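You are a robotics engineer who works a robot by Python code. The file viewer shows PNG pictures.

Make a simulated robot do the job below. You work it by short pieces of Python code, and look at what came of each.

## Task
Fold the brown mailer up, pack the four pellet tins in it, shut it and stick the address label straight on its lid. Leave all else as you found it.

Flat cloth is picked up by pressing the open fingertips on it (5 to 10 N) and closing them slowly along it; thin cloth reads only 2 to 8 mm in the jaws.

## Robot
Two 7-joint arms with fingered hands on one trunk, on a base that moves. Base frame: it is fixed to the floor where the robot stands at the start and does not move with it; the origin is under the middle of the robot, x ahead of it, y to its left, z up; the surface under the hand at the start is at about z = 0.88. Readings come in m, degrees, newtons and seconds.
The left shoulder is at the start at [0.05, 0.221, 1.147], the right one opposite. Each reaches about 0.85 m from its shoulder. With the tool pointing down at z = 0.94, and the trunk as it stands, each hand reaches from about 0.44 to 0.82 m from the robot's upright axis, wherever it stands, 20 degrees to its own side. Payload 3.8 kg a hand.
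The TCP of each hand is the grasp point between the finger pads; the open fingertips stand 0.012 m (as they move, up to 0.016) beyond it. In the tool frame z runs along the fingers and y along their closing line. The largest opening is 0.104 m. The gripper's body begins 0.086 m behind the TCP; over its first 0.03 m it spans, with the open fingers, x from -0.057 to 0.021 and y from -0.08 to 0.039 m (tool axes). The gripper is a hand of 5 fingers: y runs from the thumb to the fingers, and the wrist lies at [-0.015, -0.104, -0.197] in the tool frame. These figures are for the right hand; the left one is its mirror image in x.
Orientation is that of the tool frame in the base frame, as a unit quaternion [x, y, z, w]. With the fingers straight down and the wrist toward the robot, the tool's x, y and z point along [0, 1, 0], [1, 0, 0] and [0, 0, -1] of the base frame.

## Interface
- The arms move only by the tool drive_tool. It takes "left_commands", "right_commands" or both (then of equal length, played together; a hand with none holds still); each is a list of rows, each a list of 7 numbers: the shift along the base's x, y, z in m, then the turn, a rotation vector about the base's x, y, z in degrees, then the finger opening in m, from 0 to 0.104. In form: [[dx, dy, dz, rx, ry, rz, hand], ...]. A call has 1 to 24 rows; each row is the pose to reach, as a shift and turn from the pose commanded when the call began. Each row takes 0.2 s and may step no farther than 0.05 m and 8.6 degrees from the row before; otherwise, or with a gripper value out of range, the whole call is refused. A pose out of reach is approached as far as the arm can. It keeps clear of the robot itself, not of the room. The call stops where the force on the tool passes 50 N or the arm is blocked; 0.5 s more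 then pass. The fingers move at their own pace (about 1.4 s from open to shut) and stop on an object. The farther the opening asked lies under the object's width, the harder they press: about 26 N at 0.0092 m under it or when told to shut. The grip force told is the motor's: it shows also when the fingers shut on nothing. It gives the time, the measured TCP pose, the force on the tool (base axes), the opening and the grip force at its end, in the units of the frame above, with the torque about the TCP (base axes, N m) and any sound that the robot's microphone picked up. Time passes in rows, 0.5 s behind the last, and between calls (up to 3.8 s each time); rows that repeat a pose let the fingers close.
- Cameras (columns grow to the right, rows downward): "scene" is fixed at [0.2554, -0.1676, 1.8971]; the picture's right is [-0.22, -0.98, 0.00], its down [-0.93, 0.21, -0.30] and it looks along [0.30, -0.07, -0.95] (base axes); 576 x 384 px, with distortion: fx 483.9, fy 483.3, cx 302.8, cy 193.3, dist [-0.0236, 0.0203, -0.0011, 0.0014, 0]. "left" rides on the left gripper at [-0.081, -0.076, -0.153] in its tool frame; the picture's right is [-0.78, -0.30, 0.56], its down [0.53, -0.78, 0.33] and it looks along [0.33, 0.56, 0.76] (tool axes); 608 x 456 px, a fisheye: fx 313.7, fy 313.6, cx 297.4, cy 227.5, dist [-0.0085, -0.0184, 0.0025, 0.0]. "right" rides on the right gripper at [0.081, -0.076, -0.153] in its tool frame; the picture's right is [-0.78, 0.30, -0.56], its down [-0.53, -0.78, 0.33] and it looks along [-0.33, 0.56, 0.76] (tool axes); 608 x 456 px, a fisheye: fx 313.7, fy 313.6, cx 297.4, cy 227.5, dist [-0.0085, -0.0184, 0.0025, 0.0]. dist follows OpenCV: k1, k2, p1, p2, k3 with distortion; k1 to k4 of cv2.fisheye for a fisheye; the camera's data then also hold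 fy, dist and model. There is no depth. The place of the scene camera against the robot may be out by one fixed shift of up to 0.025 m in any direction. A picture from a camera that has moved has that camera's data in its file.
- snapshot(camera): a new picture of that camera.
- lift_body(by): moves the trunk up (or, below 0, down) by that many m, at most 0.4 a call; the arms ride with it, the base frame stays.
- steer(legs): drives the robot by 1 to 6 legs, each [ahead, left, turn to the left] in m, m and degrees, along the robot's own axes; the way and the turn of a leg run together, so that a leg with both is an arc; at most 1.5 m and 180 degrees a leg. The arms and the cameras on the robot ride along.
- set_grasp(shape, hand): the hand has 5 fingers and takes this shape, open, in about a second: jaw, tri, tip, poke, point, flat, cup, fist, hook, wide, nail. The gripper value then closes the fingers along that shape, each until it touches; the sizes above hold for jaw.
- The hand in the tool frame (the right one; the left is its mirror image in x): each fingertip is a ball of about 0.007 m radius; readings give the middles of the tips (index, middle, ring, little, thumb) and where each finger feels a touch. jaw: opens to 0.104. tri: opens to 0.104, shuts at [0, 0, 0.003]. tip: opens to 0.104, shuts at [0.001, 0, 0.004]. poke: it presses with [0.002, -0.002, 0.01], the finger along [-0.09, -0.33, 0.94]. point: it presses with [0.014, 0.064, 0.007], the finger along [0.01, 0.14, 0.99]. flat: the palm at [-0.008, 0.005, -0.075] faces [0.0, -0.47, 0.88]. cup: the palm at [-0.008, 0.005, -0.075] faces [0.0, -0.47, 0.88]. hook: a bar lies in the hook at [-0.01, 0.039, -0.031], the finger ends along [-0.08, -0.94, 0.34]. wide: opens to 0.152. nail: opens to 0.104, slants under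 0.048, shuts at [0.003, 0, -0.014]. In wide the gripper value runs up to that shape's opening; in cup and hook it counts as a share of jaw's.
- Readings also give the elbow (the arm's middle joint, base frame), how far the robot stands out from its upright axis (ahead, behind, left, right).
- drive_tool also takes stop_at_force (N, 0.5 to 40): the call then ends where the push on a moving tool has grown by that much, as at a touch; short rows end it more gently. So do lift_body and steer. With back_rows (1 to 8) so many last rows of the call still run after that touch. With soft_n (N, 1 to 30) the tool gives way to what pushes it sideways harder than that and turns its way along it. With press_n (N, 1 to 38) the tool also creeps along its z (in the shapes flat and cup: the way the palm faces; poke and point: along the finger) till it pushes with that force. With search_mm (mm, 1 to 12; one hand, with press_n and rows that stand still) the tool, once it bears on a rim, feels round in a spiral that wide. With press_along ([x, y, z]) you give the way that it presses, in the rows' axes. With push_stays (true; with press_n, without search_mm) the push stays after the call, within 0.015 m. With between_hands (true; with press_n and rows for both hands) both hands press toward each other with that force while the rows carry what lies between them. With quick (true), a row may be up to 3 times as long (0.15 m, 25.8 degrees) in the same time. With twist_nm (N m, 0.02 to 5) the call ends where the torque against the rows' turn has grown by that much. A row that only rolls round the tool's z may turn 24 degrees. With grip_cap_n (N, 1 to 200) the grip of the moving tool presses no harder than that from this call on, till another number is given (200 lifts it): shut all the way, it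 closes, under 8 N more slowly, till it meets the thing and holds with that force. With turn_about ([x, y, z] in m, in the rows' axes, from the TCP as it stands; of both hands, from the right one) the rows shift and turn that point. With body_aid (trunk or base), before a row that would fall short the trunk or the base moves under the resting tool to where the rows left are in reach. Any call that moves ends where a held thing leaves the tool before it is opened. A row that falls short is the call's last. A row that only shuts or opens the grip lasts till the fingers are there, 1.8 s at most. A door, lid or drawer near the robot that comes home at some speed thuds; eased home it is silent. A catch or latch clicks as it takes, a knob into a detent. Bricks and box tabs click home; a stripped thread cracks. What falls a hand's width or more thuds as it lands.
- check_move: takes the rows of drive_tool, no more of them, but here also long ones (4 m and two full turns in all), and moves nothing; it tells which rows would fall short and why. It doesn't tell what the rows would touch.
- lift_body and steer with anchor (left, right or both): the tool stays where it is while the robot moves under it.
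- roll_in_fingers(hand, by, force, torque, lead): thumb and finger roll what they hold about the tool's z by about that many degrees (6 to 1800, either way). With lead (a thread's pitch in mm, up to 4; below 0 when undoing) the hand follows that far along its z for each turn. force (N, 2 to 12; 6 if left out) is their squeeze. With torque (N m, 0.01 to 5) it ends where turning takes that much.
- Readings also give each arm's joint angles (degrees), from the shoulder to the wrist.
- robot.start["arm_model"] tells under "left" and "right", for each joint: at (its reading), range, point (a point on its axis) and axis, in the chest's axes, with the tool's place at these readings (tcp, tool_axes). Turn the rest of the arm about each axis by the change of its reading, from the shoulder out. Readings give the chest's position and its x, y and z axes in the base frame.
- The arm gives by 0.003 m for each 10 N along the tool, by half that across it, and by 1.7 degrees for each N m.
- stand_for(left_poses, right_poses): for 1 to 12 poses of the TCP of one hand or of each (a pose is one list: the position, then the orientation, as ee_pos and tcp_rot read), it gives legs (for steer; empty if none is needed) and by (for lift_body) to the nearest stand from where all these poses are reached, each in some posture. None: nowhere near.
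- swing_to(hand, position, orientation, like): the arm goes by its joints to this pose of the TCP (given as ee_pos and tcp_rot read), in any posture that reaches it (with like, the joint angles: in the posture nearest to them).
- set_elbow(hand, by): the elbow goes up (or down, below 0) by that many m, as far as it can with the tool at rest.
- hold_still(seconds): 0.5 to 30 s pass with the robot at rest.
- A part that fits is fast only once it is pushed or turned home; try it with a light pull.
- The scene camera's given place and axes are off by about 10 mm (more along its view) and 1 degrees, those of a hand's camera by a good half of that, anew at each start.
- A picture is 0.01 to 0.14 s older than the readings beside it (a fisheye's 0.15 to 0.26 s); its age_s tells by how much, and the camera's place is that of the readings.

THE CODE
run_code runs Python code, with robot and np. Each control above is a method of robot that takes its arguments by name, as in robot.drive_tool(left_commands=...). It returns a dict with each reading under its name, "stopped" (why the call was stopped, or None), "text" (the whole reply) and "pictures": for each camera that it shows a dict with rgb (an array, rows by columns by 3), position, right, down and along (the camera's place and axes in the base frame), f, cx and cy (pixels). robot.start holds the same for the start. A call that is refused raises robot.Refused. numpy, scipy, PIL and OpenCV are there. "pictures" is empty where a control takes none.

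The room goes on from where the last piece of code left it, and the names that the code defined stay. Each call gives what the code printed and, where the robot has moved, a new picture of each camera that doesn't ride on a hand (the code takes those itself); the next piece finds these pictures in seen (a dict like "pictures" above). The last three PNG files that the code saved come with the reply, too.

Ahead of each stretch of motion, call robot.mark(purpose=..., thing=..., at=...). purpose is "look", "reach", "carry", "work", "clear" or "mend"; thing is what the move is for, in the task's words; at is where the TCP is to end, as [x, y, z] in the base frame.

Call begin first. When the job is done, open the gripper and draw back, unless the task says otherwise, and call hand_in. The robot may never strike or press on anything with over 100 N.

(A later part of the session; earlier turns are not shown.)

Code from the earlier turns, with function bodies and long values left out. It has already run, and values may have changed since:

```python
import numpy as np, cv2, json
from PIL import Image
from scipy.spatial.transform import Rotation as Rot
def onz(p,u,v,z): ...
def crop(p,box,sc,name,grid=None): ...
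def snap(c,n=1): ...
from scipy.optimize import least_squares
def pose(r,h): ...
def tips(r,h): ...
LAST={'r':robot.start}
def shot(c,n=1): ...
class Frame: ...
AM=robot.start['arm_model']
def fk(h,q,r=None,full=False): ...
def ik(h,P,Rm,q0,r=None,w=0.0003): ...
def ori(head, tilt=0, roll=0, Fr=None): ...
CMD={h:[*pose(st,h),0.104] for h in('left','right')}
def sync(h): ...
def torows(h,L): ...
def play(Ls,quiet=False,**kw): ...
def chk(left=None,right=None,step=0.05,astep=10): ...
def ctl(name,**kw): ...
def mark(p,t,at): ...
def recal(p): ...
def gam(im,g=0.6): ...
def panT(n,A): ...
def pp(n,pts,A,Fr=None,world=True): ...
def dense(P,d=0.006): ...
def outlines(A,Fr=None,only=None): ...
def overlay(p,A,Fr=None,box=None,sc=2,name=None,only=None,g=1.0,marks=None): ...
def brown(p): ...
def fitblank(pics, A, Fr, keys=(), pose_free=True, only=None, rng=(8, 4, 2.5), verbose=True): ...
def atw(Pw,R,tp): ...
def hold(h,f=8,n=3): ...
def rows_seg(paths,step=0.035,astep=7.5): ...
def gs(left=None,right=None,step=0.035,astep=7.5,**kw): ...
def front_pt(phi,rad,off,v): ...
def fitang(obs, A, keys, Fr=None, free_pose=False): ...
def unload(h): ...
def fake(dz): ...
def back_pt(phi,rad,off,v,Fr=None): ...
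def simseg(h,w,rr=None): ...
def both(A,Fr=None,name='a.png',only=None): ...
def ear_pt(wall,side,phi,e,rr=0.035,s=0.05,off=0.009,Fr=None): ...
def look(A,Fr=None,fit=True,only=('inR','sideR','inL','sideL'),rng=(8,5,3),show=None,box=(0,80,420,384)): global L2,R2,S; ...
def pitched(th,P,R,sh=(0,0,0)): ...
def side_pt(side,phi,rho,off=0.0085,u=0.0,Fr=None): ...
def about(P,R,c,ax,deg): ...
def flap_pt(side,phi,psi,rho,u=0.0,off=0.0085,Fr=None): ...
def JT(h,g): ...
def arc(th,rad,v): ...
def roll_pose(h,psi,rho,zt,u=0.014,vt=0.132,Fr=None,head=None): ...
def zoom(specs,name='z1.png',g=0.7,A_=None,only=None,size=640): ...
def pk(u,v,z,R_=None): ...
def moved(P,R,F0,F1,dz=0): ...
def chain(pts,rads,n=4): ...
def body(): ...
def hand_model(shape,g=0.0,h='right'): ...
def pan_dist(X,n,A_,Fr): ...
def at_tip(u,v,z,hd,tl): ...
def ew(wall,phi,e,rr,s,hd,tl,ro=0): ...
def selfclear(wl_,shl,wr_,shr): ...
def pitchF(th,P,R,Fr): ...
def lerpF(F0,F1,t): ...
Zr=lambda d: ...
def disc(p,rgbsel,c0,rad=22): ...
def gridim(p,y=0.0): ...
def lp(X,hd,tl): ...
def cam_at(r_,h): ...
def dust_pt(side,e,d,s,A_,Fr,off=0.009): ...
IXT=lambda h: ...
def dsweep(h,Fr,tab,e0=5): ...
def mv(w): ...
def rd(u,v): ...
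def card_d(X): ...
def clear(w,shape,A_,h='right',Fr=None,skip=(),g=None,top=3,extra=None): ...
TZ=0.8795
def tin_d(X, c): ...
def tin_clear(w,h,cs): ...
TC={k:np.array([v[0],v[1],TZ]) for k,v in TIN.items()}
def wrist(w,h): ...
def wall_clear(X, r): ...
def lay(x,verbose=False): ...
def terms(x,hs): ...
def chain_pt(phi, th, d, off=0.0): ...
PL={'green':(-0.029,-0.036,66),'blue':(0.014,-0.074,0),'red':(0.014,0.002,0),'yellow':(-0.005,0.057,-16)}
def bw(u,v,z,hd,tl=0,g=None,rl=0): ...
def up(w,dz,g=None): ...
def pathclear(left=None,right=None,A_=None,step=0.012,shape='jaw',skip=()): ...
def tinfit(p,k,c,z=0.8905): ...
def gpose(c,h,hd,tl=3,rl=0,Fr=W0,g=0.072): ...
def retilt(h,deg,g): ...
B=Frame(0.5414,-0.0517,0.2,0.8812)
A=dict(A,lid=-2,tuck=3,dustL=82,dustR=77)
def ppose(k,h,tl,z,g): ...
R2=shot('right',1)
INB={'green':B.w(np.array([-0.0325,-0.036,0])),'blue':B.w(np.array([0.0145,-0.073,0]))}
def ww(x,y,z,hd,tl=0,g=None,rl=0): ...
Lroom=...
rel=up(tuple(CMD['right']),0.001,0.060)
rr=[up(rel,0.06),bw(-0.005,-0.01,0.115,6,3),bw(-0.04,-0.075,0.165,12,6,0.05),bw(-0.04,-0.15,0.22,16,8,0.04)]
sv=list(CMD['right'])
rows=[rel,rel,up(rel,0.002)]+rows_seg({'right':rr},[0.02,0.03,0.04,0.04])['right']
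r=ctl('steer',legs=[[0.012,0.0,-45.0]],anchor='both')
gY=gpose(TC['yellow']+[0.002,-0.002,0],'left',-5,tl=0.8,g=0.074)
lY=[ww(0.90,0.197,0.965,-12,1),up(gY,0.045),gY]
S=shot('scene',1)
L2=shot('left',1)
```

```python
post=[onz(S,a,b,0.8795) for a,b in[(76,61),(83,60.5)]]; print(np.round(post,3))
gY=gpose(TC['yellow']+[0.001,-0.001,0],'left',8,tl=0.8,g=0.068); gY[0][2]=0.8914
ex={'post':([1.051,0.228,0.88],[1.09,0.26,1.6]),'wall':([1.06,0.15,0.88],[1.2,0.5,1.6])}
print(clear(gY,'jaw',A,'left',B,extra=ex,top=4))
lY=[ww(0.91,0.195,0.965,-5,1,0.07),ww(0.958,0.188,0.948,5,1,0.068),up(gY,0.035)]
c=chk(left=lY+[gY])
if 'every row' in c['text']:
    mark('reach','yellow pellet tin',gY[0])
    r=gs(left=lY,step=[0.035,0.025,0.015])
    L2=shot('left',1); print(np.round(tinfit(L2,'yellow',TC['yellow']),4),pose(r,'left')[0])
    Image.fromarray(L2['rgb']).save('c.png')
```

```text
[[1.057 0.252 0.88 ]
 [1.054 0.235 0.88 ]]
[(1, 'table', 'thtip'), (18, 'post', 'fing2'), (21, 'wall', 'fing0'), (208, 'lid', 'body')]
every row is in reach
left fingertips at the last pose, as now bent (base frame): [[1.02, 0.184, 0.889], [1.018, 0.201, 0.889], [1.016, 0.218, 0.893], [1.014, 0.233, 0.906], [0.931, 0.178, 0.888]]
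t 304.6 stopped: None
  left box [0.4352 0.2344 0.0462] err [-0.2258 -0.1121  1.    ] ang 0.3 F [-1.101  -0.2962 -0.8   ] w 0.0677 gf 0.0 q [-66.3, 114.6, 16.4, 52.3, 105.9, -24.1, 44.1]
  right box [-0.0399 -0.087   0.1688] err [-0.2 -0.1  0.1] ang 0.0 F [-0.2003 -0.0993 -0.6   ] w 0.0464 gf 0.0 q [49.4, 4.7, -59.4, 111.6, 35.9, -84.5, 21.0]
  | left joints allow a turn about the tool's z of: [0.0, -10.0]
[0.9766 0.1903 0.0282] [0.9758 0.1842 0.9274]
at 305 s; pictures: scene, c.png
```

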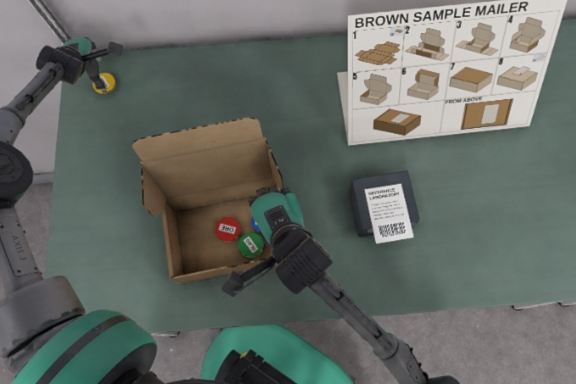

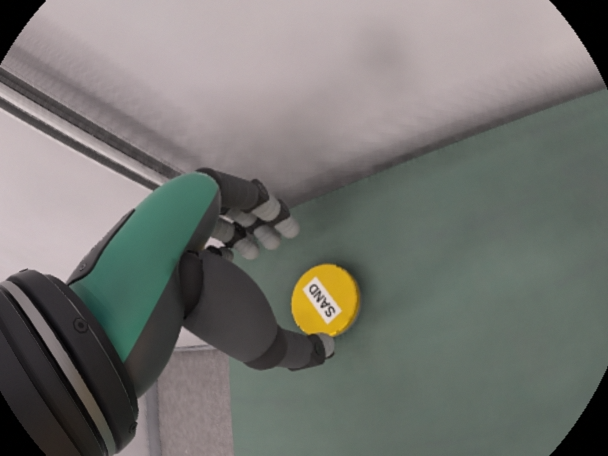

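```python
gY=gpose(np.array([0.9765,0.1898,TZ]),'left',8,tl=0.8,g=0.068); gY[0][2]=0.8908
gc=(gY[0],gY[1],0.040)
rows=[up(gY,0.02),up(gY,0.007),gY,gc,gc,gc,gc,up(gc,0.0006),up(gc,0.001)]
c=chk(left=[gY])
mark('reach','yellow pellet tin',gY[0])
r=play({'left':rows},grip_cap_n=20)
print(np.round(tips(r,'left')[:,2]-TZ,4))
L2=shot('left',1); zoom([(L2,pose(r,'left')[0],40)],'c2.png')
```

```text
left hand would fall short: row 1 (row 1: joint 1 at its end (1 is at the shoulder); short by 0.03 m and 0.0 degrees; another posture of the arm reaches the last pose; with body_aid the robot looks for a place from which the rows are in reach)
left fingertips at the last pose, as now bent (base frame): [[1.018, 0.188, 0.888], [1.017, 0.205, 0.888], [1.014, 0.221, 0.892], [1.011, 0.235, 0.904], [0.935, 0.182, 0.888]]
t 305.3 stopped: None
  left box [0.4358 0.2381 0.0372] err [-0.3258  0.0879 26.6   ] ang 0.3 F [-0.5993  0.2021  0.8   ] w 0.0677 gf 0.0 q [-67.6, 121.8, 2.3, 50.8, 129.4, -17.2, 35.0]
  right box [-0.0399 -0.0865  0.1686] err [-0.2  0.4 -0.1] ang 0.0 F [-0.0958  1.2003  0.5   ] w 0.0464 gf 0.1 q [49.0, 4.9, -59.6, 111.5, 35.8, -84.1, 20.9]
  | left hand out of reach, approached as far as the arm can: row 1 (row 1: joint 1 at its end (1 is at the shoulder); short by 0.008 m and 0.0 degrees)
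  | left joints allow a turn about the tool's z of: [0.0, 0.0]
[0.0351 0.0356 0.0397 0.0518 0.0348]
at 305 s; pictures: scene, c2.png
```

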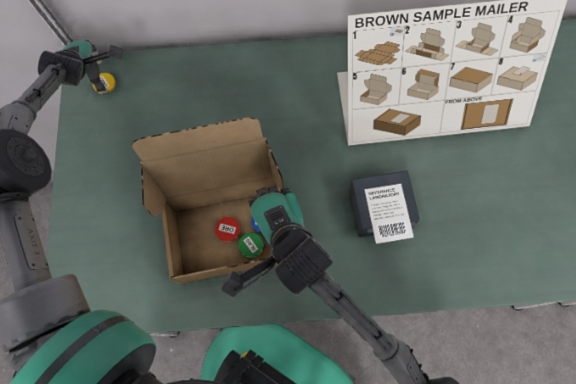

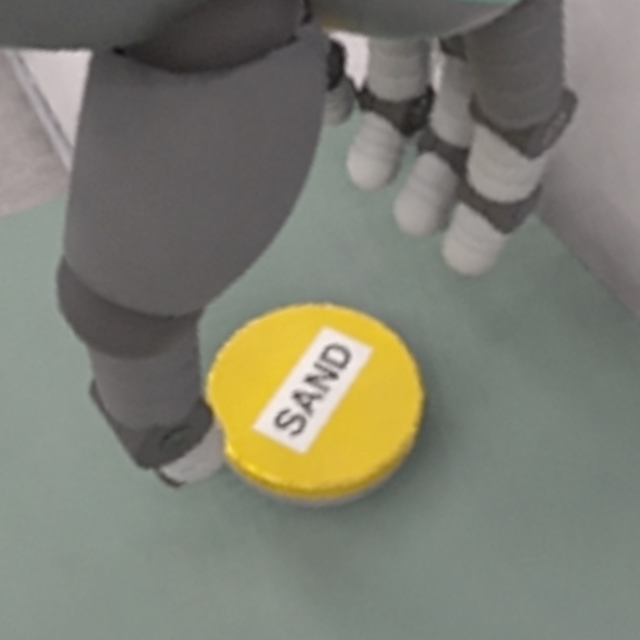

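```python
sync('left'); CMD['left'][2]=0.068
print(AM['left']['range'], LAST['r']['left_elbow'])
q=np.array(LAST['r']['left_joint angles']); P,R_=fk('left',q)
for q1 in (-67,-50,-30,-10,10,30,45,60):
    rg=np.array(AM['left']['range'])
    def f(x):
        qq=np.r_[q1,x]; p,Rr=fk('left',qq); return np.r_[(p-P)*10,Rot.from_matrix(Rr@R_.T).as_rotvec()*2]
    s=least_squares(f,np.clip(q[1:],rg[1:,0]+1,rg[1:,1]-1),bounds=(rg[1:,0],rg[1:,1])); q=np.r_[q1,s.x]
    print(q.round(0),round(s.cost,6),fk('left',q,full=True)[2][3].round(3))
```

```text
[[-66.0, 170.0], [-23.0, 147.0], [-147.0, 147.0], [2.0, 144.0], [-164.0, 164.0], [-115.0, 115.0], [-172.0, 172.0]] [0.5886, 0.1978, 1.2896]
[-67. 123.   0.  51. 132. -16.  34.] 3.9e-05 [0.589 0.195 1.293]
[-50. 112.  -0.  65.  86. -19.  65.] 0.039223 [0.57  0.249 1.309]
[-30.  95.  -0.  72.  63. -28.  65.] 0.111117 [0.539 0.311 1.273]
[-10.  78.  -0.  71.  51. -38.  52.] 0.092222 [0.519 0.324 1.2  ]
[ 10.  65.  -0.  63.  42. -49.  38.] 0.023609 [0.524 0.288 1.145]
[ 30.  66. -21.  51.  48. -50.  34.] 0.0 [0.549 0.26  1.164]
[ 45.  73. -53.  51.  62. -43.  40.] 0.0 [0.558 0.265 1.198]
[ 60.  75. -76.  51.  69. -40.  43.] 0.0 [0.563 0.263 1.216]
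at 305 s; pictures: none, as the robot has not moved
```

```python
mark('mend','yellow pellet tin (left elbow lowered to free the shoulder joint)',CMD['left'][0])
r=ctl('set_elbow',hand='left',by=-0.11)
print(r['left_elbow'],pose(r,'left')[0]); sync('left')
c=chk(left=[gY])
```

```text
t 305.8 stopped: None
  left box [0.4356 0.2363 0.0359] err [-0.2 -1.8 -1.3] ang 0.1 F [-0.4024 -0.6986 -0.9   ] w 0.0677 gf 0.0 q [-67.6, 121.8, 2.3, 50.8, 129.4, -17.3, 35.0]
  right box [-0.0398 -0.0869  0.1687] err [-0.1  0.   0. ] ang 0.0 F [ 0.3014  0.399  -0.1   ] w 0.0464 gf 0.0 q [49.0, 4.9, -59.6, 111.5, 35.8, -84.1, 20.9]
  | left hand out of reach, approached as far as the arm can: row 1
[0.5886, 0.1978, 1.2896] [0.9762 0.1861 0.9171]
left hand would fall short: row 1 (row 1: joint 1 at its end (1 is at the shoulder); short by 0.024 m and 0.0 degrees; another posture of the arm reaches the last pose; with body_aid the robot looks for a place from which the rows are in reach)
left fingertips at the last pose, as now bent (base frame): [[1.017, 0.188, 0.889], [1.016, 0.205, 0.889], [1.013, 0.222, 0.893], [1.01, 0.235, 0.905], [0.934, 0.182, 0.889]]
at 306 s; pictures: scene
```

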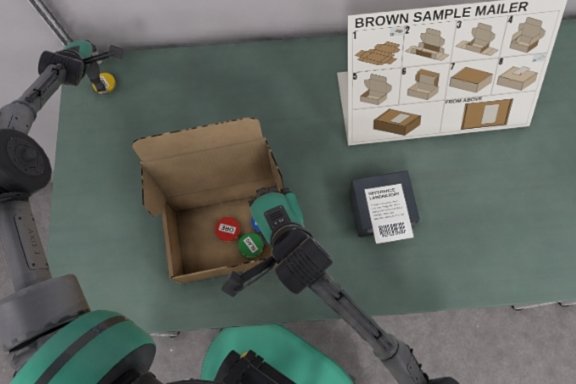

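```python
mark('reach','yellow pellet tin',gY[0])
r=ctl('lift_body',by=-0.0255,stop_at_force=3)
sync('left'); sync('right')
print(pose(r,'left')[0],gY[0],np.round(tips(r,'left')[:,2]-TZ,4),r['chest position'])
L2=shot('left',1); zoom([(L2,pose(r,'left')[0],40)],'c.png')
```

```text
t 308.0 stopped: None
  left box [0.4355 0.236  0.0115] err [ -0.1  -0.3 -24.4] ang 0.2 F [ 0.2972 -0.801  -0.5   ] w 0.0677 gf 0.2 q [-66.7, 112.5, 19.6, 53.1, 101.5, -24.1, 45.9]
  right box [-0.0413 -0.0859  0.1428] err [ -1.6   1.  -25.9] ang 0.0 F [ 0.0965 -1.0003  0.5   ] w 0.0464 gf 0.1 q [47.4, 3.1, -57.8, 112.5, 33.5, -86.6, 19.3]
[0.9761 0.1858 0.8927] [0.9767 0.1878 0.8908] [0.0092 0.0097 0.0138 0.0258 0.0093] [0.1225, 0.0057, 1.2371]
at 308 s; pictures: scene, c.png
```

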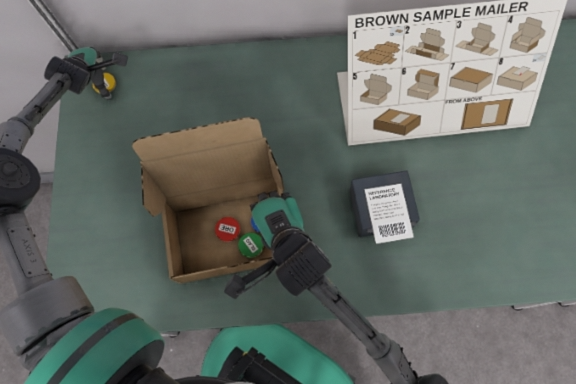

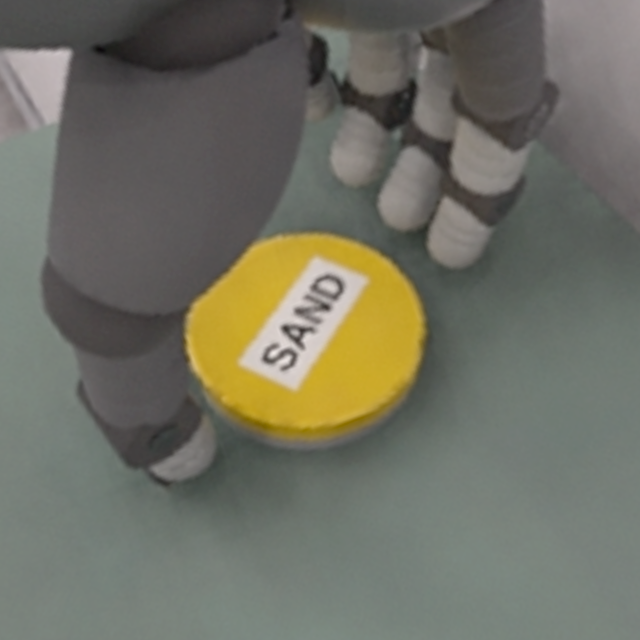

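```python
P,R_,_=CMD['left']; gc=(P+[0,0.0015,-0.001],R_,0.040)
lb=[(gc[0]+[-0.008,0.002,0.02],R_,0.040),ww(0.92,0.2,0.955,0,1),ww(0.80,0.215,0.99,-10,1),ww(0.70,0.225,1.0,-14,1)]
c=chk(left=[gc]+lb)
if 'every row' in c['text']:
    mark('reach','yellow pellet tin',gc[0])
    r=play({'left':[gc]*4},grip_cap_n=20)
    print(np.round(tips(r,'left')[:,2]-TZ,4))
```

```text
every row is in reach
left fingertips at the last pose, as now bent (base frame): [[0.737, 0.21, 0.998], [0.742, 0.226, 0.998], [0.746, 0.243, 1.002], [0.749, 0.257, 1.014], [0.658, 0.236, 0.997]]
t 310.0 stopped: None
  left box [0.4344 0.2389 0.0111] err [-1.1  1.4  0.6] ang 0.2 F [ 1.3    -0.0045  2.1   ] w 0.0449 gf 13.7 q [-66.5, 112.3, 19.3, 53.4, 101.1, -23.9, 46.1]
  right box [-0.0414 -0.0861  0.1423] err [-0.1 -0.2 -0.5] ang 0.0 F [ 0.0035  1.     -0.3   ] w 0.0464 gf 0.0 q [47.4, 3.1, -57.8, 112.5, 33.5, -86.6, 19.3]
  | left_mean force: [0.09, -0.12, 0.73]
  | left_touch: [[-0.0039, 0.0277, 0.0039], [0.0101, 0.0272, 0.0036], -, -, [0.0003, -0.0244, 0.0029]]
  | right_mean force: [-0.05, 0.15, 0.02]
  | left joints allow a turn about the tool's z of: [0.0, -20.0]
[0.0095 0.0085 0.0131 0.0249 0.0088]
at 310 s; pictures: scene
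```

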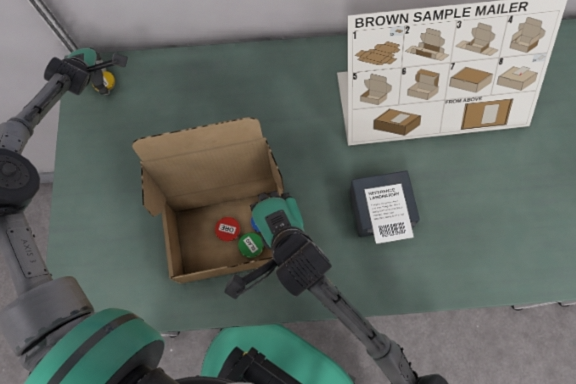

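```python
mark('carry','yellow pellet tin',lb[-1][0])
r=gs(left=lb,step=[0.008,0.025,0.035,0.035])
print(r['left_elbow'],r['stands out'])
```

```text
t 313.5 stopped: None
  left box [0.1583 0.2769 0.1194] err [-1.3  0.8  0.6] ang 0.4 F [-0.901  -0.2969 -1.    ] w 0.0443 gf 12.3 q [-47.0, 31.5, 70.9, 129.4, 56.9, -75.8, 12.3]
  right box [-0.0413 -0.0859  0.1423] err [ 0.   0.  -0.5] ang 0.0 F [0.6028 0.7979 0.4   ] w 0.0464 gf 0.0 q [47.6, 3.0, -57.7, 112.6, 33.6, -86.9, 19.3]
  | left_touch: [[-0.0058, 0.0269, 0.0038], [0.0089, 0.0254, 0.0046], -, -, [-0.0005, -0.0248, 0.0019]]
  | left joints allow a turn about the tool's z of: [150.0, -90.0]
[0.3104, 0.3773, 1.0751] [0.424, 0.391, 0.635, 0.353]
at 314 s; pictures: scene
```

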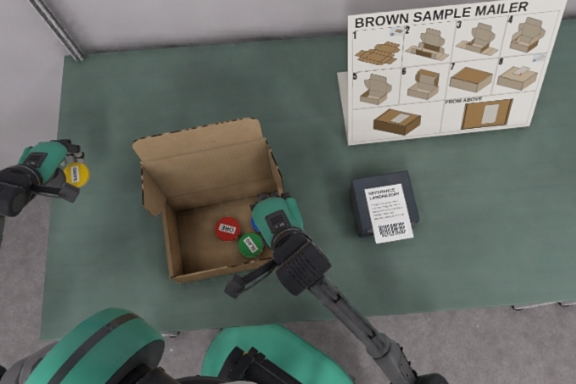

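```python
x,y,ps=LAST['r']['robot x, y, heading']; D=np.radians(-ps); d=np.array([0.02-x,-0.025-y])
Rz=lambda a:np.array([[np.cos(a),-np.sin(a)],[np.sin(a),np.cos(a)]])
V=np.array([[np.sin(D)/D,-(1-np.cos(D))/D],[(1-np.cos(D))/D,np.sin(D)/D]])
leg=np.linalg.solve(V,Rz(D)@d); print(leg)
mark('carry','yellow pellet tin',CMD['left'][0])
r=ctl('steer',legs=[[float(leg[0]),float(leg[1]),float(-ps)]],anchor='both')
print(r['robot x, y, heading'],r['chest position'])
sync('left'); sync('right')
F_=look(A,B,only=('front','sideL','sideR'),box=(60,80,400,330))
for k in INB: print(k,B.b(np.r_[tinfit(R2,k,INB[k],0.892)[:2],0.8812]).round(4))
```

```text
[-0.0963 -0.0652]
t 320.2 stopped: None
  left box [0.1602 0.2716 0.1187] err [ 0.7 -4.5 -0.1] ang 0.4 F [ 0.1993 -0.2007 -0.2   ] w 0.0444 gf 13.1 q [-66.1, 146.6, 43.7, 65.2, 115.9, -30.1, 8.9]
  right box [-0.0411 -0.0886  0.1454] err [ 0.2 -2.7  2.6] ang 0.5 F [-0.2986  0.401  -0.8   ] w 0.0464 gf 0.0 q [36.3, 32.3, -30.9, 123.8, 29.0, -91.9, 33.0]
  | left_touch: [[-0.0045, 0.0263, 0.0037], [0.0096, 0.0271, 0.0023], -, -, [0.0012, -0.0247, 0.0026]]
[0.0197, -0.0263, -0.4] [0.0072, -0.0256, 1.2358]
fit [ 0.542  -0.0504  0.8812] -0.05 {} n 84 med 0.23
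green [-0.0282 -0.0376  0.    ]
blue [ 0.0179 -0.0738  0.    ]
red [0.0167 0.0062 0.    ]
at 320 s; pictures: scene, a.png, b.png
```

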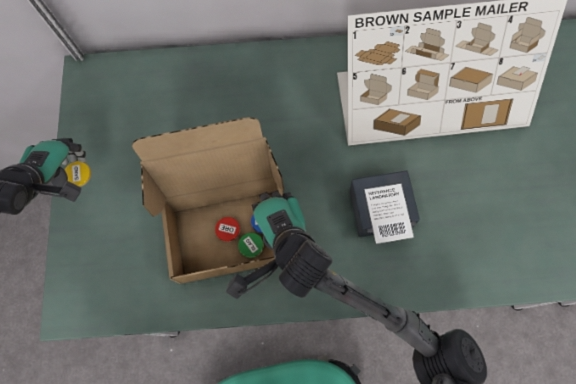

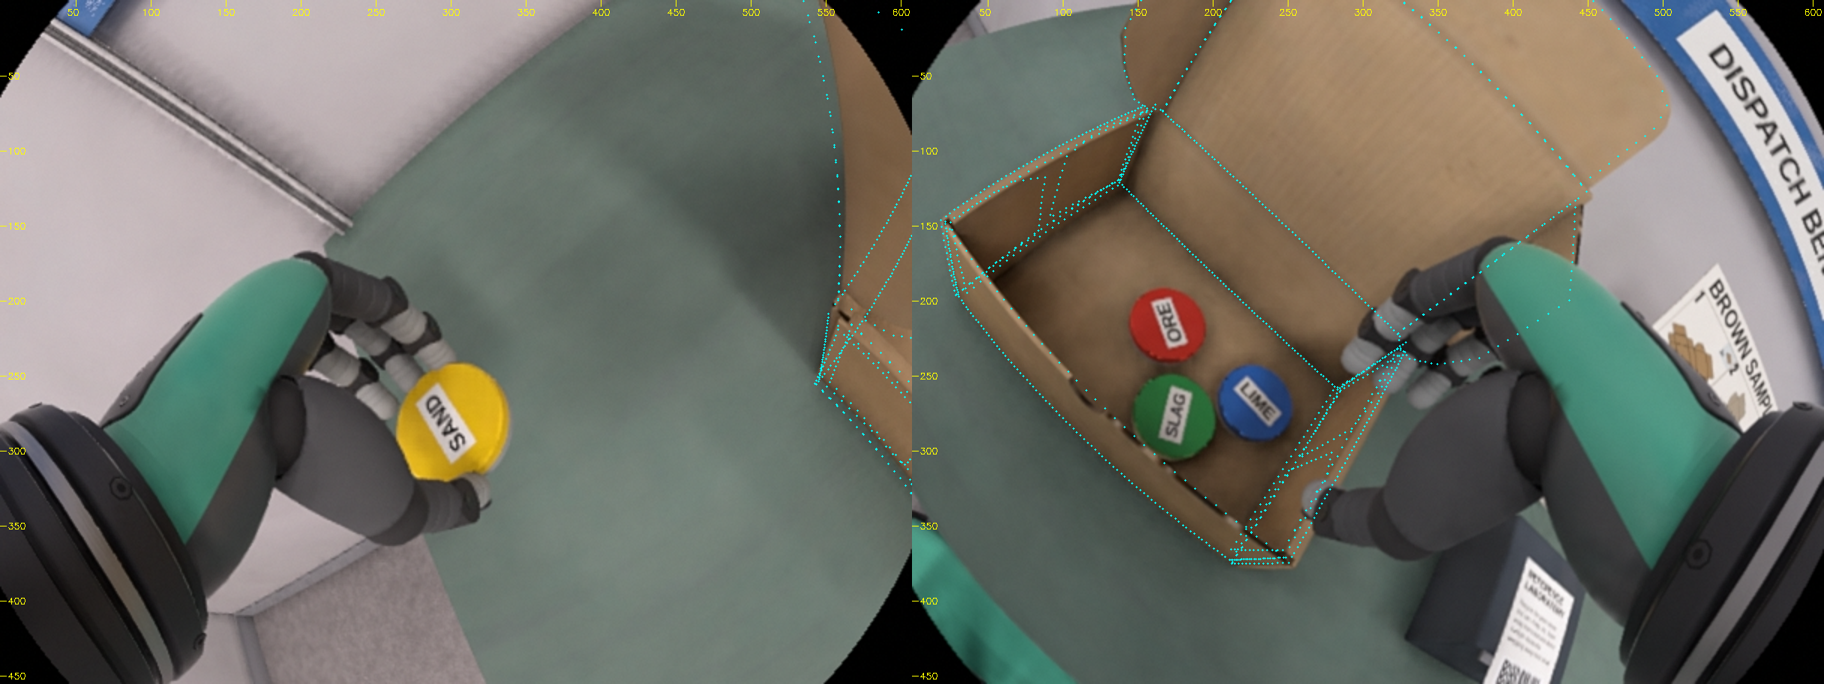

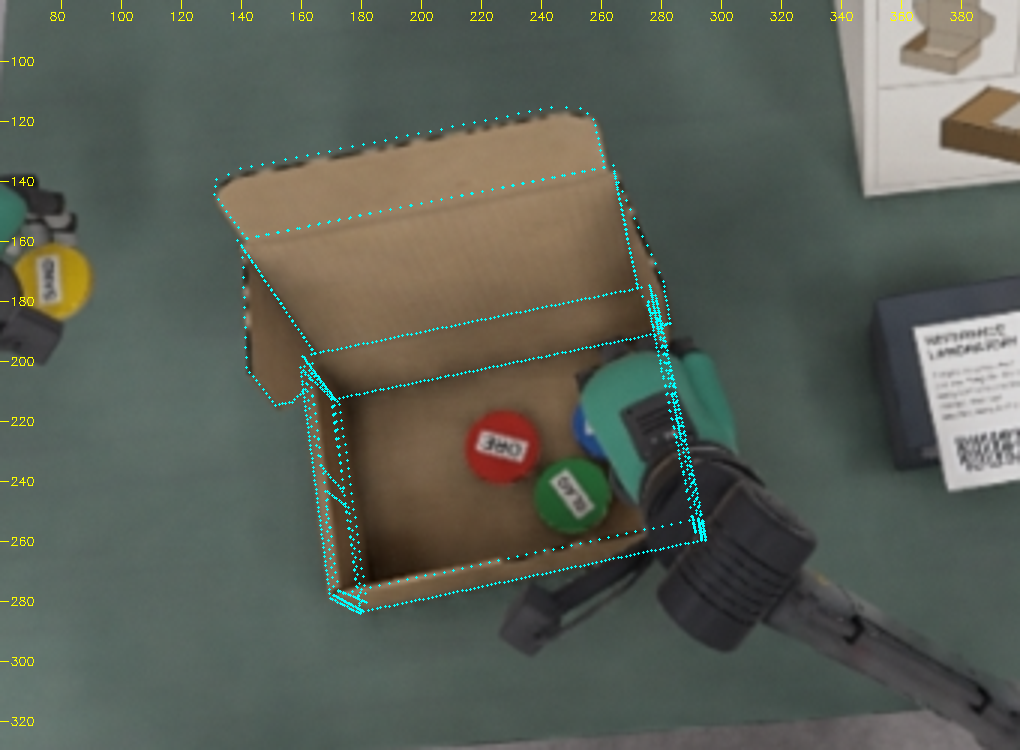

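```python
B=Frame(0.5416,-0.0512,0.05,0.8812)
INB={'green':B.w(np.array([-0.029,-0.037,0])),'blue':B.w(np.array([0.017,-0.0735,0])),'red':B.w(np.array([0.016,0.006,0]))}
res=[]
for hd in (-20,-30,-40,-50,-60,-70):
    best=None
    for u_ in np.arange(-0.032,0.012,0.004):
        for v_ in np.arange(0.04,0.08,0.004):
            PL['yellow']=(u_,v_,hd); w=ppose('yellow','left',0.8,0.8955,0.058)
            c=[x for x in clear(w,'jaw',A,'left',B,top=4) if x[1] not in('table','base')][0]; tc=tin_clear(w,'left',list(INB.values())); tt=min(np.linalg.norm(B.w(np.array([u_,v_,0]))-x) for x in INB.values())-0.053
            s=(min(c[0],tc+5,tt*1e3+6),c[0]+tc,round(u_,3),round(v_,3),c,tc,round(tt*1e3))
            if best is None or s>best: best=s
    print(hd,best); res.append((hd,best[2],best[3]))
FOLD=[(3,98.5,15),(20,100,35),(45,102,50),(70,104,60),(90,105,67),(105,105,73)]
def foldpose(th,ph,tl,v_=-0.055,d=0.037,g=0.0,rho=0,off=0):
    q=chain_pt(ph,th,d,off); R_=ori(0,tl,0,B)@Rot.from_euler('y',rho,degrees=True).as_matrix()
    return (atw(B.w(np.array([q[0],v_,q[1]])),R_,np.array([0,0,0.004])),R_,g)
for hd,u_,v_ in res:
    PL['yellow']=(u_,v_,hd); w=ppose('yellow','left',0.8,0.8955,0.045)
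    print(hd,[[selfclear(w,'jaw',foldpose(*f,rho=rho),'jaw')[0] for f in FOLD[-2:]] for rho in(0,-15,-30)])
print([B.b(wrist(foldpose(*FOLD[-1],rho=rho),'right')).round(3) for rho in(0,-15)])
```

```text
-20 (10, 19, np.float64(0.004), np.float64(0.064), (10, 'inL', 'fing3'), 9, 6)
-30 (10, 16, np.float64(0.004), np.float64(0.068), (10, 'back', 'fing3'), 6, 10)
-40 (5, 7, np.float64(0.008), np.float64(0.068), (5, 'back', 'fing3'), 2, 10)
-50 (4, 4, np.float64(-0.028), np.float64(0.06), (5, 'front', 'thumb'), -1, 17)
-60 (2, 3, np.float64(-0.032), np.float64(0.056), (6, 'inL', 'thumb'), -3, 16)
-70 (1, 2, np.float64(-0.032), np.float64(0.052), (6, 'inL', 'thumb'), -4, 13)
-20 [[-6, -35], [-22, -29], [-33, -49]]
-30 [[-6, -29], [-11, -23], [-38, -57]]
-40 [[4, -13], [-9, -19], [-33, -42]]
-50 [[28, 12], [6, -5], [-24, -35]]
-60 [[39, 24], [10, -1], [-27, -39]]
-70 [[48, 33], [15, 3], [-30, -44]]
[array([-0.132, -0.07 ,  0.186]), array([-0.129, -0.017,  0.185])]
at 320 s; pictures: none, as the robot has not moved
```

```python
PL['yellow']=(0.003,0.066,-27); pY=ppose('yellow','left',0.8,0.8955,0.040)
for v_ in (-0.04,-0.055,-0.065):
  for rho in (0,15,25,35):
    W_=[foldpose(*f,v_=v_,rho=rho) for f in FOLD]
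    print(v_,rho,[selfclear((pY[0],pY[1],0.045),'jaw',w,'jaw')[0] for w in W_[-3:]],[ [x for x in clear(w,'jaw',dict(A,tuck=f[0],lid=180-A['back']-f[1]),'right',B,top=3)][:2] for w,f in zip(W_[::5],FOLD[::5])])
ll=[bw(0.08,0.268,0.122,-17,1),bw(-0.02,0.24,0.122,-20,1),bw(-0.05,0.165,0.12,-23,1),bw(-0.04,0.09,0.116,-26,1),bw(-0.01,0.066,0.095,-27,1),up(pY,0.05),up(pY,0.018),pY]
c=chk(left=ll); simseg('left',ll)
```

```text
-0.04 0 [30, -6, -35] [[(-5, 'tuck', 'tip3'), (27, 'lid', 'thtip')], [(-3, 'tuck', 'tip0'), (28, 'lid', 'tip1')]]
-0.04 15 [43, 10, -8] [[(-3, 'tuck', 'tip0'), (27, 'lid', 'thtip')], [(-4, 'tuck', 'tip1'), (25, 'lid', 'tip2')]]
-0.04 25 [61, 36, 23] [[(-4, 'tuck', 'tip0'), (25, 'lid', 'tip2')], [(-5, 'tuck', 'tip1'), (20, 'lid', 'tip2')]]
-0.04 35 [82, 62, 53] [[(-4, 'tuck', 'tip0'), (21, 'lid', 'tip2')], [(-6, 'tuck', 'tip2'), (16, 'lid', 'tip2')]]
-0.055 0 [29, -7, -32] [[(-5, 'tuck', 'tip3'), (27, 'lid', 'thtip')], [(-3, 'tuck', 'tip0'), (28, 'dustR', 'tip3')]]
-0.055 15 [50, 21, 6] [[(-3, 'tuck', 'tip0'), (27, 'lid', 'thtip')], [(-4, 'tuck', 'tip1'), (21, 'dustR', 'tip3')]]
-0.055 25 [71, 49, 38] [[(-4, 'tuck', 'tip0'), (25, 'lid', 'tip2')], [(-5, 'tuck', 'tip1'), (18, 'dustR', 'tip3')]]
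-0.055 35 [94, 76, 67] [[(-4, 'tuck', 'tip0'), (21, 'lid', 'tip2')], [(-6, 'tuck', 'tip2'), (16, 'dustR', 'tip3')]]
-0.065 0 [29, -6, -28] [[(-5, 'tuck', 'tip3'), (27, 'lid', 'thtip')], [(-3, 'tuck', 'tip0'), (21, 'dustR', 'tip3')]]
-0.065 15 [55, 29, 16] [[(-3, 'tuck', 'tip0'), (27, 'lid', 'thtip')], [(-4, 'tuck', 'tip1'), (15, 'dustR', 'tip3')]]
-0.065 25 [78, 57, 47] [[(-4, 'tuck', 'tip0'), (25, 'lid', 'tip2')], [(-5, 'tuck', 'tip1'), (12, 'dustR', 'tip3')]]
-0.065 35 [102, 85, 77] [[(-4, 'tuck', 'tip0'), (21, 'lid', 'tip2')], [(-6, 'tuck', 'tip2'), (9, 'dustR', 'tip3')]]
left hand would fall short: row 9, 10 (row 9: joint 1, 2 at its end (1 is at the shoulder); short by 0.023 m and 0.0 degrees; another posture of the arm reaches the last pose; with body_aid the robot looks for a place from which the rows are in reach)
left fingertips at the last pose, as now bent (base frame): [[0.569, -0.006, 0.892], [0.577, 0.01, 0.893], [0.579, 0.027, 0.896], [0.588, 0.04, 0.908], [0.518, 0.028, 0.892]]
[0.08  0.268 0.122] [-51. 139.  32.  90. 104. -24.  23.] 0.0000 0.0 elb [0.251 0.375 1.347] ws 0.480
[-0.02   0.24   0.122] [-40. 126.  29. 116.  75. -29.  47.] 0.0000 0.0 elb [0.196 0.421 1.349] ws 0.381
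[-0.05   0.165  0.12 ] [-45. 132.  36. 122.  65. -34.  64.] 0.0000 0.0 elb [0.222 0.398 1.355] ws 0.353
[-0.04   0.09   0.116] [-52. 145.  44. 117.  64. -35.  71.] 0.0000 0.0 elb [0.268 0.344 1.36 ] ws 0.378
[-0.01   0.066  0.095] [-65. 146.  55. 107.  64. -39.  64.] 0.0000 0.0 elb [0.294 0.335 1.313] ws 0.416
[0.003 0.064 0.064] [-65. 146.  50. 106.  58. -32.  68.] 0.0145 2.5 elb [0.295 0.336 1.308] ws 0.421
[0.003 0.064 0.032] [-65. 146.  45. 107.  50. -27.  76.] 0.0286 4.0 elb [0.295 0.338 1.306] ws 0.418
[0.003 0.064 0.014] [-65. 146.  43. 107.  45. -25.  81.] 0.0379 4.8 elb [0.295 0.338 1.305] ws 0.416
at 320 s; pictures: scene
```

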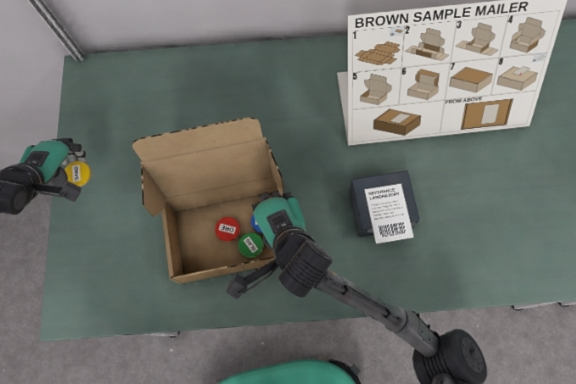

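```python
def chk2(left=None,right=None,step=0.035):
    Ls=rows_seg({h:w for h,w in(('left',left),('right',right)) if w},step,7.5)
    a={}
    for h,L in Ls.items():
        idx=np.unique(np.round(np.linspace(0,len(L)-1,min(24,len(L)))).astype(int)); a[h+'_commands']=torows(h,[L[i] for i in idx])
    return robot.check_move(**a)['text'].split('\n')[0][:150]
for u_,v_,z_,hd in [(-0.05,0.27,0.12,-20),(-0.08,0.27,0.12,-20),(-0.08,0.25,0.10,-10),(-0.11,0.27,0.12,-15),(-0.07,0.3,0.08,-30),(-0.1,0.3,0.10,-30),(-0.13,0.27,0.10,-10),(-0.15,0.25,0.11,-10)]:
    l_=[bw(0.06,v_+0.005,z_,-17,1),bw(u_,v_,z_,hd,1),bw(min(-0.06,u_*0.8),0.165,0.12,-23,1)]+ll[3:]
    print(u_,v_,z_,hd,chk2(left=l_))
q0=np.array(LAST['r']['left_joint angles'])
tgt=ll[1]; q1,e,a=ik('left',tgt[0],tgt[1],[20,50,-25,115,45,-70,30]); print(q1.round(0),e,a)
for t in np.linspace(0,1,7):
    P,R_=fk('left',q0*(1-t)+q1*t); print(P.round(3),R_[:,2].round(2))
```

```text
-0.05 0.27 0.12 -20 left hand would fall short: row 17, 18, 19 (row 17: joint 1, 2 at its end (1 is at the shoulder); short by 0.022 m and 0.0 degrees; another posture of
-0.08 0.27 0.12 -20 left hand would fall short: row 18, 19, 20 (row 18: joint 1, 2 at its end (1 is at the shoulder); short by 0.022 m and 0.0 degrees; another posture of
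-0.08 0.25 0.1 -10 left hand would fall short: row 17, 18, 19 (row 17: joint 1, 2 at its end (1 is at the shoulder); short by 0.022 m and 0.0 degrees; another posture of
-0.11 0.27 0.12 -15 left hand would fall short: row 18, 19, 20 (row 18: joint 1, 2 at its end (1 is at the shoulder); short by 0.022 m and 0.0 degrees; another posture of
-0.07 0.3 0.08 -30 left hand would fall short: row 19, 20, 21 (row 19: joint 1, 2 at its end (1 is at the shoulder); short by 0.022 m and 0.0 degrees; another posture of
-0.1 0.3 0.1 -30 left hand would fall short: row 19, 20, 21 (row 19: joint 1, 2 at its end (1 is at the shoulder); short by 0.022 m and 0.0 degrees; another posture of
-0.13 0.27 0.1 -10 left hand would fall short: row 19, 20, 21 (row 19: joint 1, 2 at its end (1 is at the shoulder); short by 0.021 m and 0.0 degrees; another posture of
-0.15 0.25 0.11 -10 left hand would fall short: row 10, 20, 21, 22 (row 10: joint 4 at its end (1 is at the shoulder); short by 0.005 m and 0.0 degrees; another posture o
[ 34.  50. -25. 116.  51. -78.  18.] 4.060487851270013e-06 0.0022783459711499454
[0.7   0.222 1.   ] [ 0.02 -0.   -1.  ]
[0.645 0.401 1.052] [-0.01  0.17 -0.99]
[0.556 0.508 1.051] [-0.1   0.19 -0.98]
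[0.488 0.525 1.004] [-0.17  0.12 -0.98]
[0.47  0.459 0.955] [-0.19  0.04 -0.98]
[0.494 0.337 0.948] [-0.14 -0.01 -0.99]
[0.521 0.189 1.003] [ 0.02 -0.01 -1.  ]
at 320 s; pictures: scene
```

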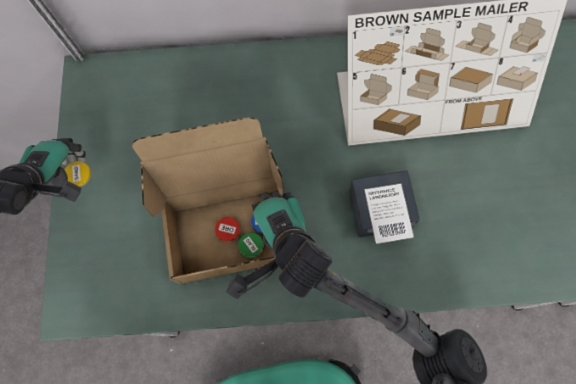

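```python
print(AM['left']['axis'][0],AM['left']['point'][1])
def nullposts(h,P,R_,seed,q3s):
    rg=np.array(AM[h]['range']); out=[]; q=np.array(seed,float)
    for q3 in q3s:
        def f(x):
            qq=np.r_[x[:2],q3,x[2:]]; p,Rr=fk(h,qq); return np.r_[(p-P)*10,Rot.from_matrix(Rr@R_.T).as_rotvec()*2]
        idx=[0,1,3,4,5,6]; s=least_squares(f,np.clip(q[idx],rg[idx,0]+1,rg[idx,1]-1),bounds=(rg[idx,0],rg[idx,1]))
        if s.cost<1e-6: q=np.r_[s.x[:2],q3,s.x[2:]]; out.append(q.copy())
    return out
def swingdev(qa,qb):
    Ps=np.array([fk('left',qa*(1-t)+qb*t)[0] for t in np.linspace(0,1,13)]); a,b=Ps[0],Ps[-1]; d=b-a; L=max(np.linalg.norm(d),1e-6); d=d/L
    dev=np.linalg.norm(Ps-(a+np.clip((Ps-a)@d,0,L)[:,None]*d),axis=1).max()
    return round(dev,3),round(min(a[2],b[2])-Ps[:,2].min(),3),round(Ps[:,1].min(),3),round(np.linalg.norm(np.diff(Ps,axis=0),axis=1).sum(),3)
end=bw(-0.05,0.25,0.13,-20,1)
Qe=nullposts('left',end[0],end[1],q1,[-25,-10,5,20,35,50])+nullposts('left',end[0],end[1],q1,[-40,-55,-70,-85])
for qe in Qe: print(qe.round(0),swingdev(q0,qe))
for mid in [bw(0.0,0.29,0.13,-20,1),bw(-0.06,0.31,0.14,-20,1),bw(-0.1,0.34,0.15,-20,1)]:
    qm=q0
    for t in np.linspace(0,1,6)[1:]: qm,e,a=ik('left',CMD['left'][0]*(1-t)+mid[0]*t,mid[1],qm)
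    print('mid',B.b(mid[0]).round(2),qm.round(0),sorted([swingdev(qm,qe)+(int(qe[2]),) for qe in Qe])[:2])
```

```text
[0.0, -1.0, 0.0001] [0.0397, 0.2212, 0.0002]
[ 32.  61. -25. 122.  56. -74.  23.] (np.float64(0.292), np.float64(0.032), np.float64(0.199), np.float64(0.704))
[ 23.  43. -10. 122.  47. -86.  12.] (np.float64(0.303), np.float64(0.056), np.float64(0.199), np.float64(0.744))
[  21.   12.    5.  122.   25. -104.  -11.] (np.float64(0.352), np.float64(0.096), np.float64(0.199), np.float64(0.881))
[  28.  -20.   20.  122.   -3. -109.  -40.] (np.float64(0.411), np.float64(0.117), np.float64(0.199), np.float64(1.027))
[ 44.  69. -40. 122.  61. -66.  28.] (np.float64(0.302), np.float64(0.022), np.float64(0.199), np.float64(0.722))
[ 57.  73. -55. 122.  63. -61.  30.] (np.float64(0.322), np.float64(0.018), np.float64(0.199), np.float64(0.764))
[ 71.  75. -70. 122.  65. -58.  32.] (np.float64(0.345), np.float64(0.017), np.float64(0.199), np.float64(0.815))
[ 84.  75. -85. 122.  66. -55.  34.] (np.float64(0.369), np.float64(0.018), np.float64(0.199), np.float64(0.87))
mid [-0.    0.29  0.13] [-37. 124.  24. 109.  91. -26.  27.] [(np.float64(0.122), np.float64(0.021), np.float64(0.199), np.float64(0.293), -25), (np.float64(0.127), np.float64(0.017), np.float64(0.199), np.float64(0.301), -40)]
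mid [-0.06  0.31  0.14] [-20. 107.  14. 121.  82. -37.  26.] [(np.float64(0.042), np.float64(0.009), np.float64(0.199), np.float64(0.15), -40), (np.float64(0.042), np.float64(0.011), np.float64(0.199), np.float64(0.151), -25)]
mid [-0.1   0.34  0.15] [-28.  80.  34. 127.  76. -60.  13.] [(np.float64(0.006), np.float64(0.0), np.float64(0.199), np.float64(0.108), -70), (np.float64(0.007), np.float64(0.0), np.float64(0.199), np.float64(0.106), -55)]
at 320 s; pictures: none, as the robot has not moved
```

```python
for u_,v_,z_,hd in [(-0.06,0.31,0.14,-20),(-0.08,0.33,0.15,-20),(-0.1,0.34,0.15,-20),(-0.07,0.36,0.14,-20),(-0.1,0.38,0.15,-20)]:
    l_=[bw(u_,v_,z_,hd,1),bw(-0.06,0.165,0.12,-23,1)]+ll[3:]
    print(u_,v_,z_,hd,chk2(left=l_))
```

```text
-0.06 0.31 0.14 -20 left hand would fall short: row 18, 19, 20 (row 18: joint 1, 2 at its end (1 is at the shoulder); short by 0.022 m and 0.0 degrees; another posture of
-0.08 0.33 0.15 -20 left hand would fall short: row 19, 20, 21 (row 19: joint 1, 2 at its end (1 is at the shoulder); short by 0.022 m and 0.0 degrees; another posture of
-0.1 0.34 0.15 -20 left hand would fall short: row 20, 21, 22 (row 20: joint 1, 2 at its end (1 is at the shoulder); short by 0.022 m and 0.0 degrees; another posture of
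-0.07 0.36 0.14 -20 every row is in reach
-0.1 0.38 0.15 -20 left hand would fall short: row 22, 23, 24 (row 22: joint 1, 2 at its end (1 is at the shoulder); short by 0.022 m and 0.0 degrees; another posture of
at 320 s; pictures: scene
```

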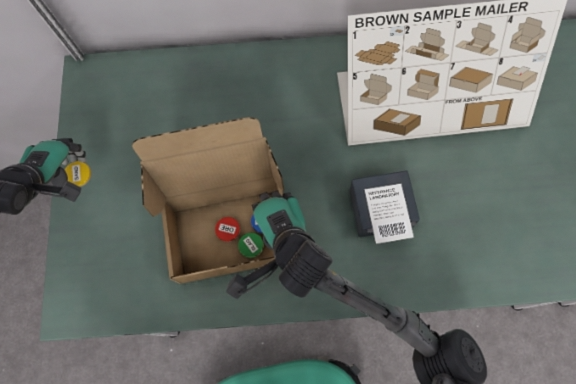

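```python
mid=bw(-0.055,0.31,0.14,-20,1)
mark('carry','yellow pellet tin',mid[0])
r=gs(left=[mid],step=0.038)
qm=np.array(r['left_joint angles'])
end=bw(-0.055,0.225,0.128,-22,1)
qe0,e,a=ik('left',end[0],end[1],[35,60,-30,120,55,-72,25])
Qe=nullposts('left',end[0],end[1],qe0,[-30,-15,0])+nullposts('left',end[0],end[1],qe0,[-40,-50])
for qe in Qe: print(qe.round(0),swingdev(qm,qe))
```

```text
t 322.2 stopped: None
  left box [-0.0539  0.3098  0.1413] err [ 1.0705 -0.1519  1.3   ] ang 0.3 F [-0.8001 -0.0993 -0.2   ] w 0.045 gf 14.2 q [-18.1, 115.1, 8.8, 120.5, 86.0, -30.4, 26.9]
  right box [-0.0409 -0.0889  0.1452] err [ 0.2  0.3 -0.2] ang 0.0 F [ 1.0999 -0.101  -0.3   ] w 0.0464 gf 0.1 q [36.1, 32.3, -31.0, 123.7, 28.9, -91.7, 33.0]
  | left_touch: [[-0.0048, 0.0273, 0.0041], [0.0088, 0.026, 0.0028], -, -, [0.0003, -0.0245, 0.0028]]
  | left joints allow a turn about the tool's z of: [0.0, 0.0]
[ 35.  59. -30. 124.  55. -74.  25.] (np.float64(0.047), np.float64(0.015), np.float64(0.174), np.float64(0.186))
[ 25.  44. -15. 124.  47. -85.  15.] (np.float64(0.048), np.float64(0.02), np.float64(0.174), np.float64(0.187))
[  21.   15.    0.  124.   28. -102.   -6.] (np.float64(0.056), np.float64(0.024), np.float64(0.174), np.float64(0.205))
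[ 43.  65. -40. 124.  58. -69.  28.] (np.float64(0.049), np.float64(0.013), np.float64(0.174), np.float64(0.19))
[ 52.  68. -50. 124.  60. -65.  31.] (np.float64(0.052), np.float64(0.012), np.float64(0.174), np.float64(0.196))
at 322 s; pictures: scene
```

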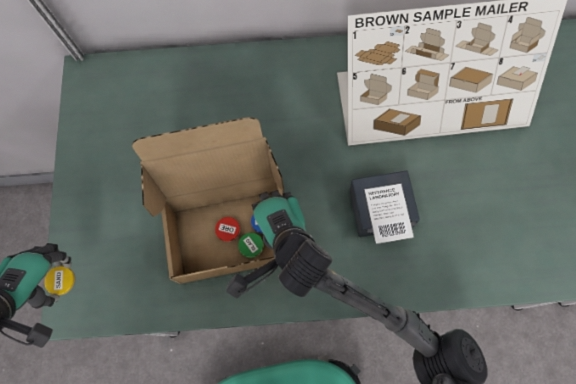

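```python
mark('carry','yellow pellet tin',end[0])
r=ctl('swing_to',hand='left',position=[float(x) for x in end[0]],orientation=[float(x) for x in Rot.from_matrix(end[1]).as_quat()],like=[25.,44.,-15.,124.,47.,-85.,15.])
CMD['left'][0],CMD['left'][1]=end[0].copy(),end[1].copy()
RHO=22; VP=-0.045
FOLD=[(3,98.5,15),(20,100,35),(45,102,50),(70,104,60),(90,105,67),(105,105,73)]
WF=[foldpose(*f,v_=VP,rho=RHO) for f in FOLD]
f0=(WF[0][0],WF[0][1],0.042)
def along(w,dz): return (w[0]+B.R@np.array([np.sin(np.radians(6)),0,np.cos(np.radians(6))])*dz,w[1],w[2])
ll=[bw(-0.054,0.16,0.122,-23,1),bw(-0.04,0.09,0.116,-26,1),bw(-0.01,0.066,0.095,-27,1),up(pY,0.05),up(pY,0.018),pY]
hov=along(f0,0.06)
def mixR(a,b,t): return Rot.from_rotvec(Rot.from_matrix(b@a.T).as_rotvec()*t).as_matrix()@a
R0=CMD['right'][1]
rr=[(B.w(np.array([-0.03,-0.08,0.215])),mixR(R0,f0[1],0.3),0.042),(B.w(np.array([0.0,-0.068,0.285])),mixR(R0,f0[1],0.6),0.042),(B.w(np.array([0.045,-0.056,0.325])),mixR(R0,f0[1],0.85),0.042),(B.w(np.array([0.088,-0.047,0.333])),f0[1],0.042),(hov[0]+[-0.006,0,0.004],f0[1],0.042),hov]
pathclear(left=ll,right=rr,skip=('base','table'))
print(chk2(left=ll,right=rr)); print(chk2(right=rr+[f0]+WF[1:])); print(B.b(hov[0]))
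```

```text
t 325.6 stopped: None
  left box [-0.055   0.2254  0.127 ] err [  0.0705 -84.5519 -13.    ] ang 1.8 F [ 0.6    -0.0005 -0.3   ] w 0.0452 gf 13.9 q [25.1, 44.6, -15.0, 123.9, 47.3, -85.1, 15.7]
  right box [-0.041  -0.0888  0.1452] err [ 0.1  0.4 -0.2] ang 0.0 F [ 0.1001  0.0999 -1.4   ] w 0.0464 gf 0.0 q [36.4, 32.3, -30.9, 123.8, 29.0, -92.0, 33.0]
  | left_touch: [[-0.0051, 0.0277, 0.0043], [0.0089, 0.0258, 0.0041], -, -, [0.0008, -0.0251, 0.0027]]
left 28 [(7, 'dustL', 'fing3', 11), (12, 'inL', 'body', 27), (13, 'topL', 'body', 27), (16, 'back', 'fing3', 27), (18, 'lid', 'fing3', 25), (25, 'earBL', 'tip3', 22), (28, 'front', 'thtip', 13)]
right 28 [(18, 'tuck', 'tip2', 22), (21, 'dustR', 'fing3', 0), (65, 'front', 'thtip', 0), (67, 'inR', 'thtip', 0), (67, 'topR', 'thtip', 0), (71, 'sideR', 'thtip', 0), (72, 'earFR', 'thtip', 0)]
self (121, 'body', 'body', 7)
every row is in reach
every row is in reach
[ 0.1195 -0.0465  0.3304]
at 326 s; pictures: scene
```

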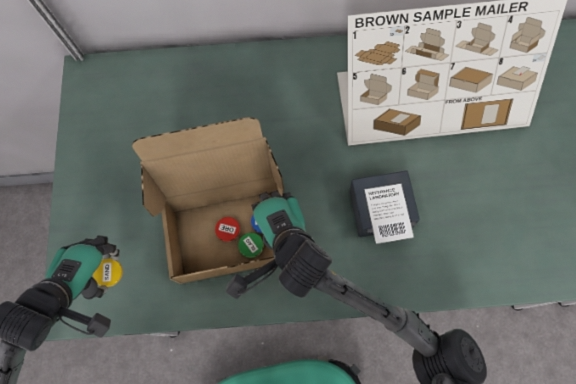

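```python
pY=ppose('yellow','left',0.8,0.8955,0.040); pY=(pY[0]+[0.001,-0.002,0],pY[1],pY[2])
ll=[bw(-0.058,0.15,0.122,-23,1),bw(-0.05,0.08,0.116,-26,1),bw(-0.016,0.052,0.10,-27,1),(pY[0]+[-0.003,-0.004,0.05],pY[1],0.040),up(pY,0.018),pY]
pathclear(left=ll,right=rr,skip=('base','table'))
mark('carry','yellow pellet tin (the right hand reaches for the tuck flap)',pY[0])
r=gs(left=ll,right=rr,step=[0.03,0.03,0.025,0.022,0.018,0.009])
if not r['stopped']:
    print(np.round(tips(r,'left')[:,2]-0.8812,4))
    F_=look(A,B,only=('front','sideL','sideR'),box=(60,80,400,330))
```

```text
left 29 [(13, 'dustL', 'body', 25), (14, 'inL', 'body', 28), (14, 'topL', 'body', 28), (15, 'back', 'fing3', 28), (17, 'lid', 'fing3', 26), (25, 'front', 'thtip', 14), (28, 'earBL', 'tip3', 25)]
right 29 [(18, 'tuck', 'tip2', 23), (21, 'dustR', 'fing3', 0), (64, 'front', 'thtip', 0), (65, 'topR', 'thtip', 0), (66, 'inR', 'thtip', 0), (69, 'sideR', 'thtip', 0), (71, 'earFR', 'thtip', 0)]
self (115, 'body', 'body', 8)
t 329.3 stopped: None
  left box [0.0039 0.0633 0.0133] err [-0.08    1.5093 -1.    ] ang 0.2 F [ 0.2997 -0.3003 -0.4   ] w 0.0452 gf 14.0 q [35.9, 22.0, -41.6, 99.2, 26.9, -72.1, 18.1]
  right box [ 0.12   -0.0481  0.3289] err [ 0.435  -1.6059 -1.4849] ang 0.5 F [-0.4004 -0.4997 -0.1   ] w 0.0418 gf 0.1 q [65.7, 13.2, -23.7, 87.9, 32.1, -83.8, 34.8]
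  | left_touch: [[-0.0053, 0.0266, 0.004], [0.0087, 0.0264, 0.0027], -, -, [0.0, -0.0247, 0.0023]]
  | left joints allow a turn about the tool's z of: [120.0, -100.0]
  | right joints allow a turn about the tool's z of: [70.0, -90.0]
[0.0093 0.0111 0.0138 0.0256 0.0094]
fit [ 0.5408 -0.0545  0.8812] 0.00 {} n 132 med 0.37
at 329 s; pictures: scene, a.png, b.png
```

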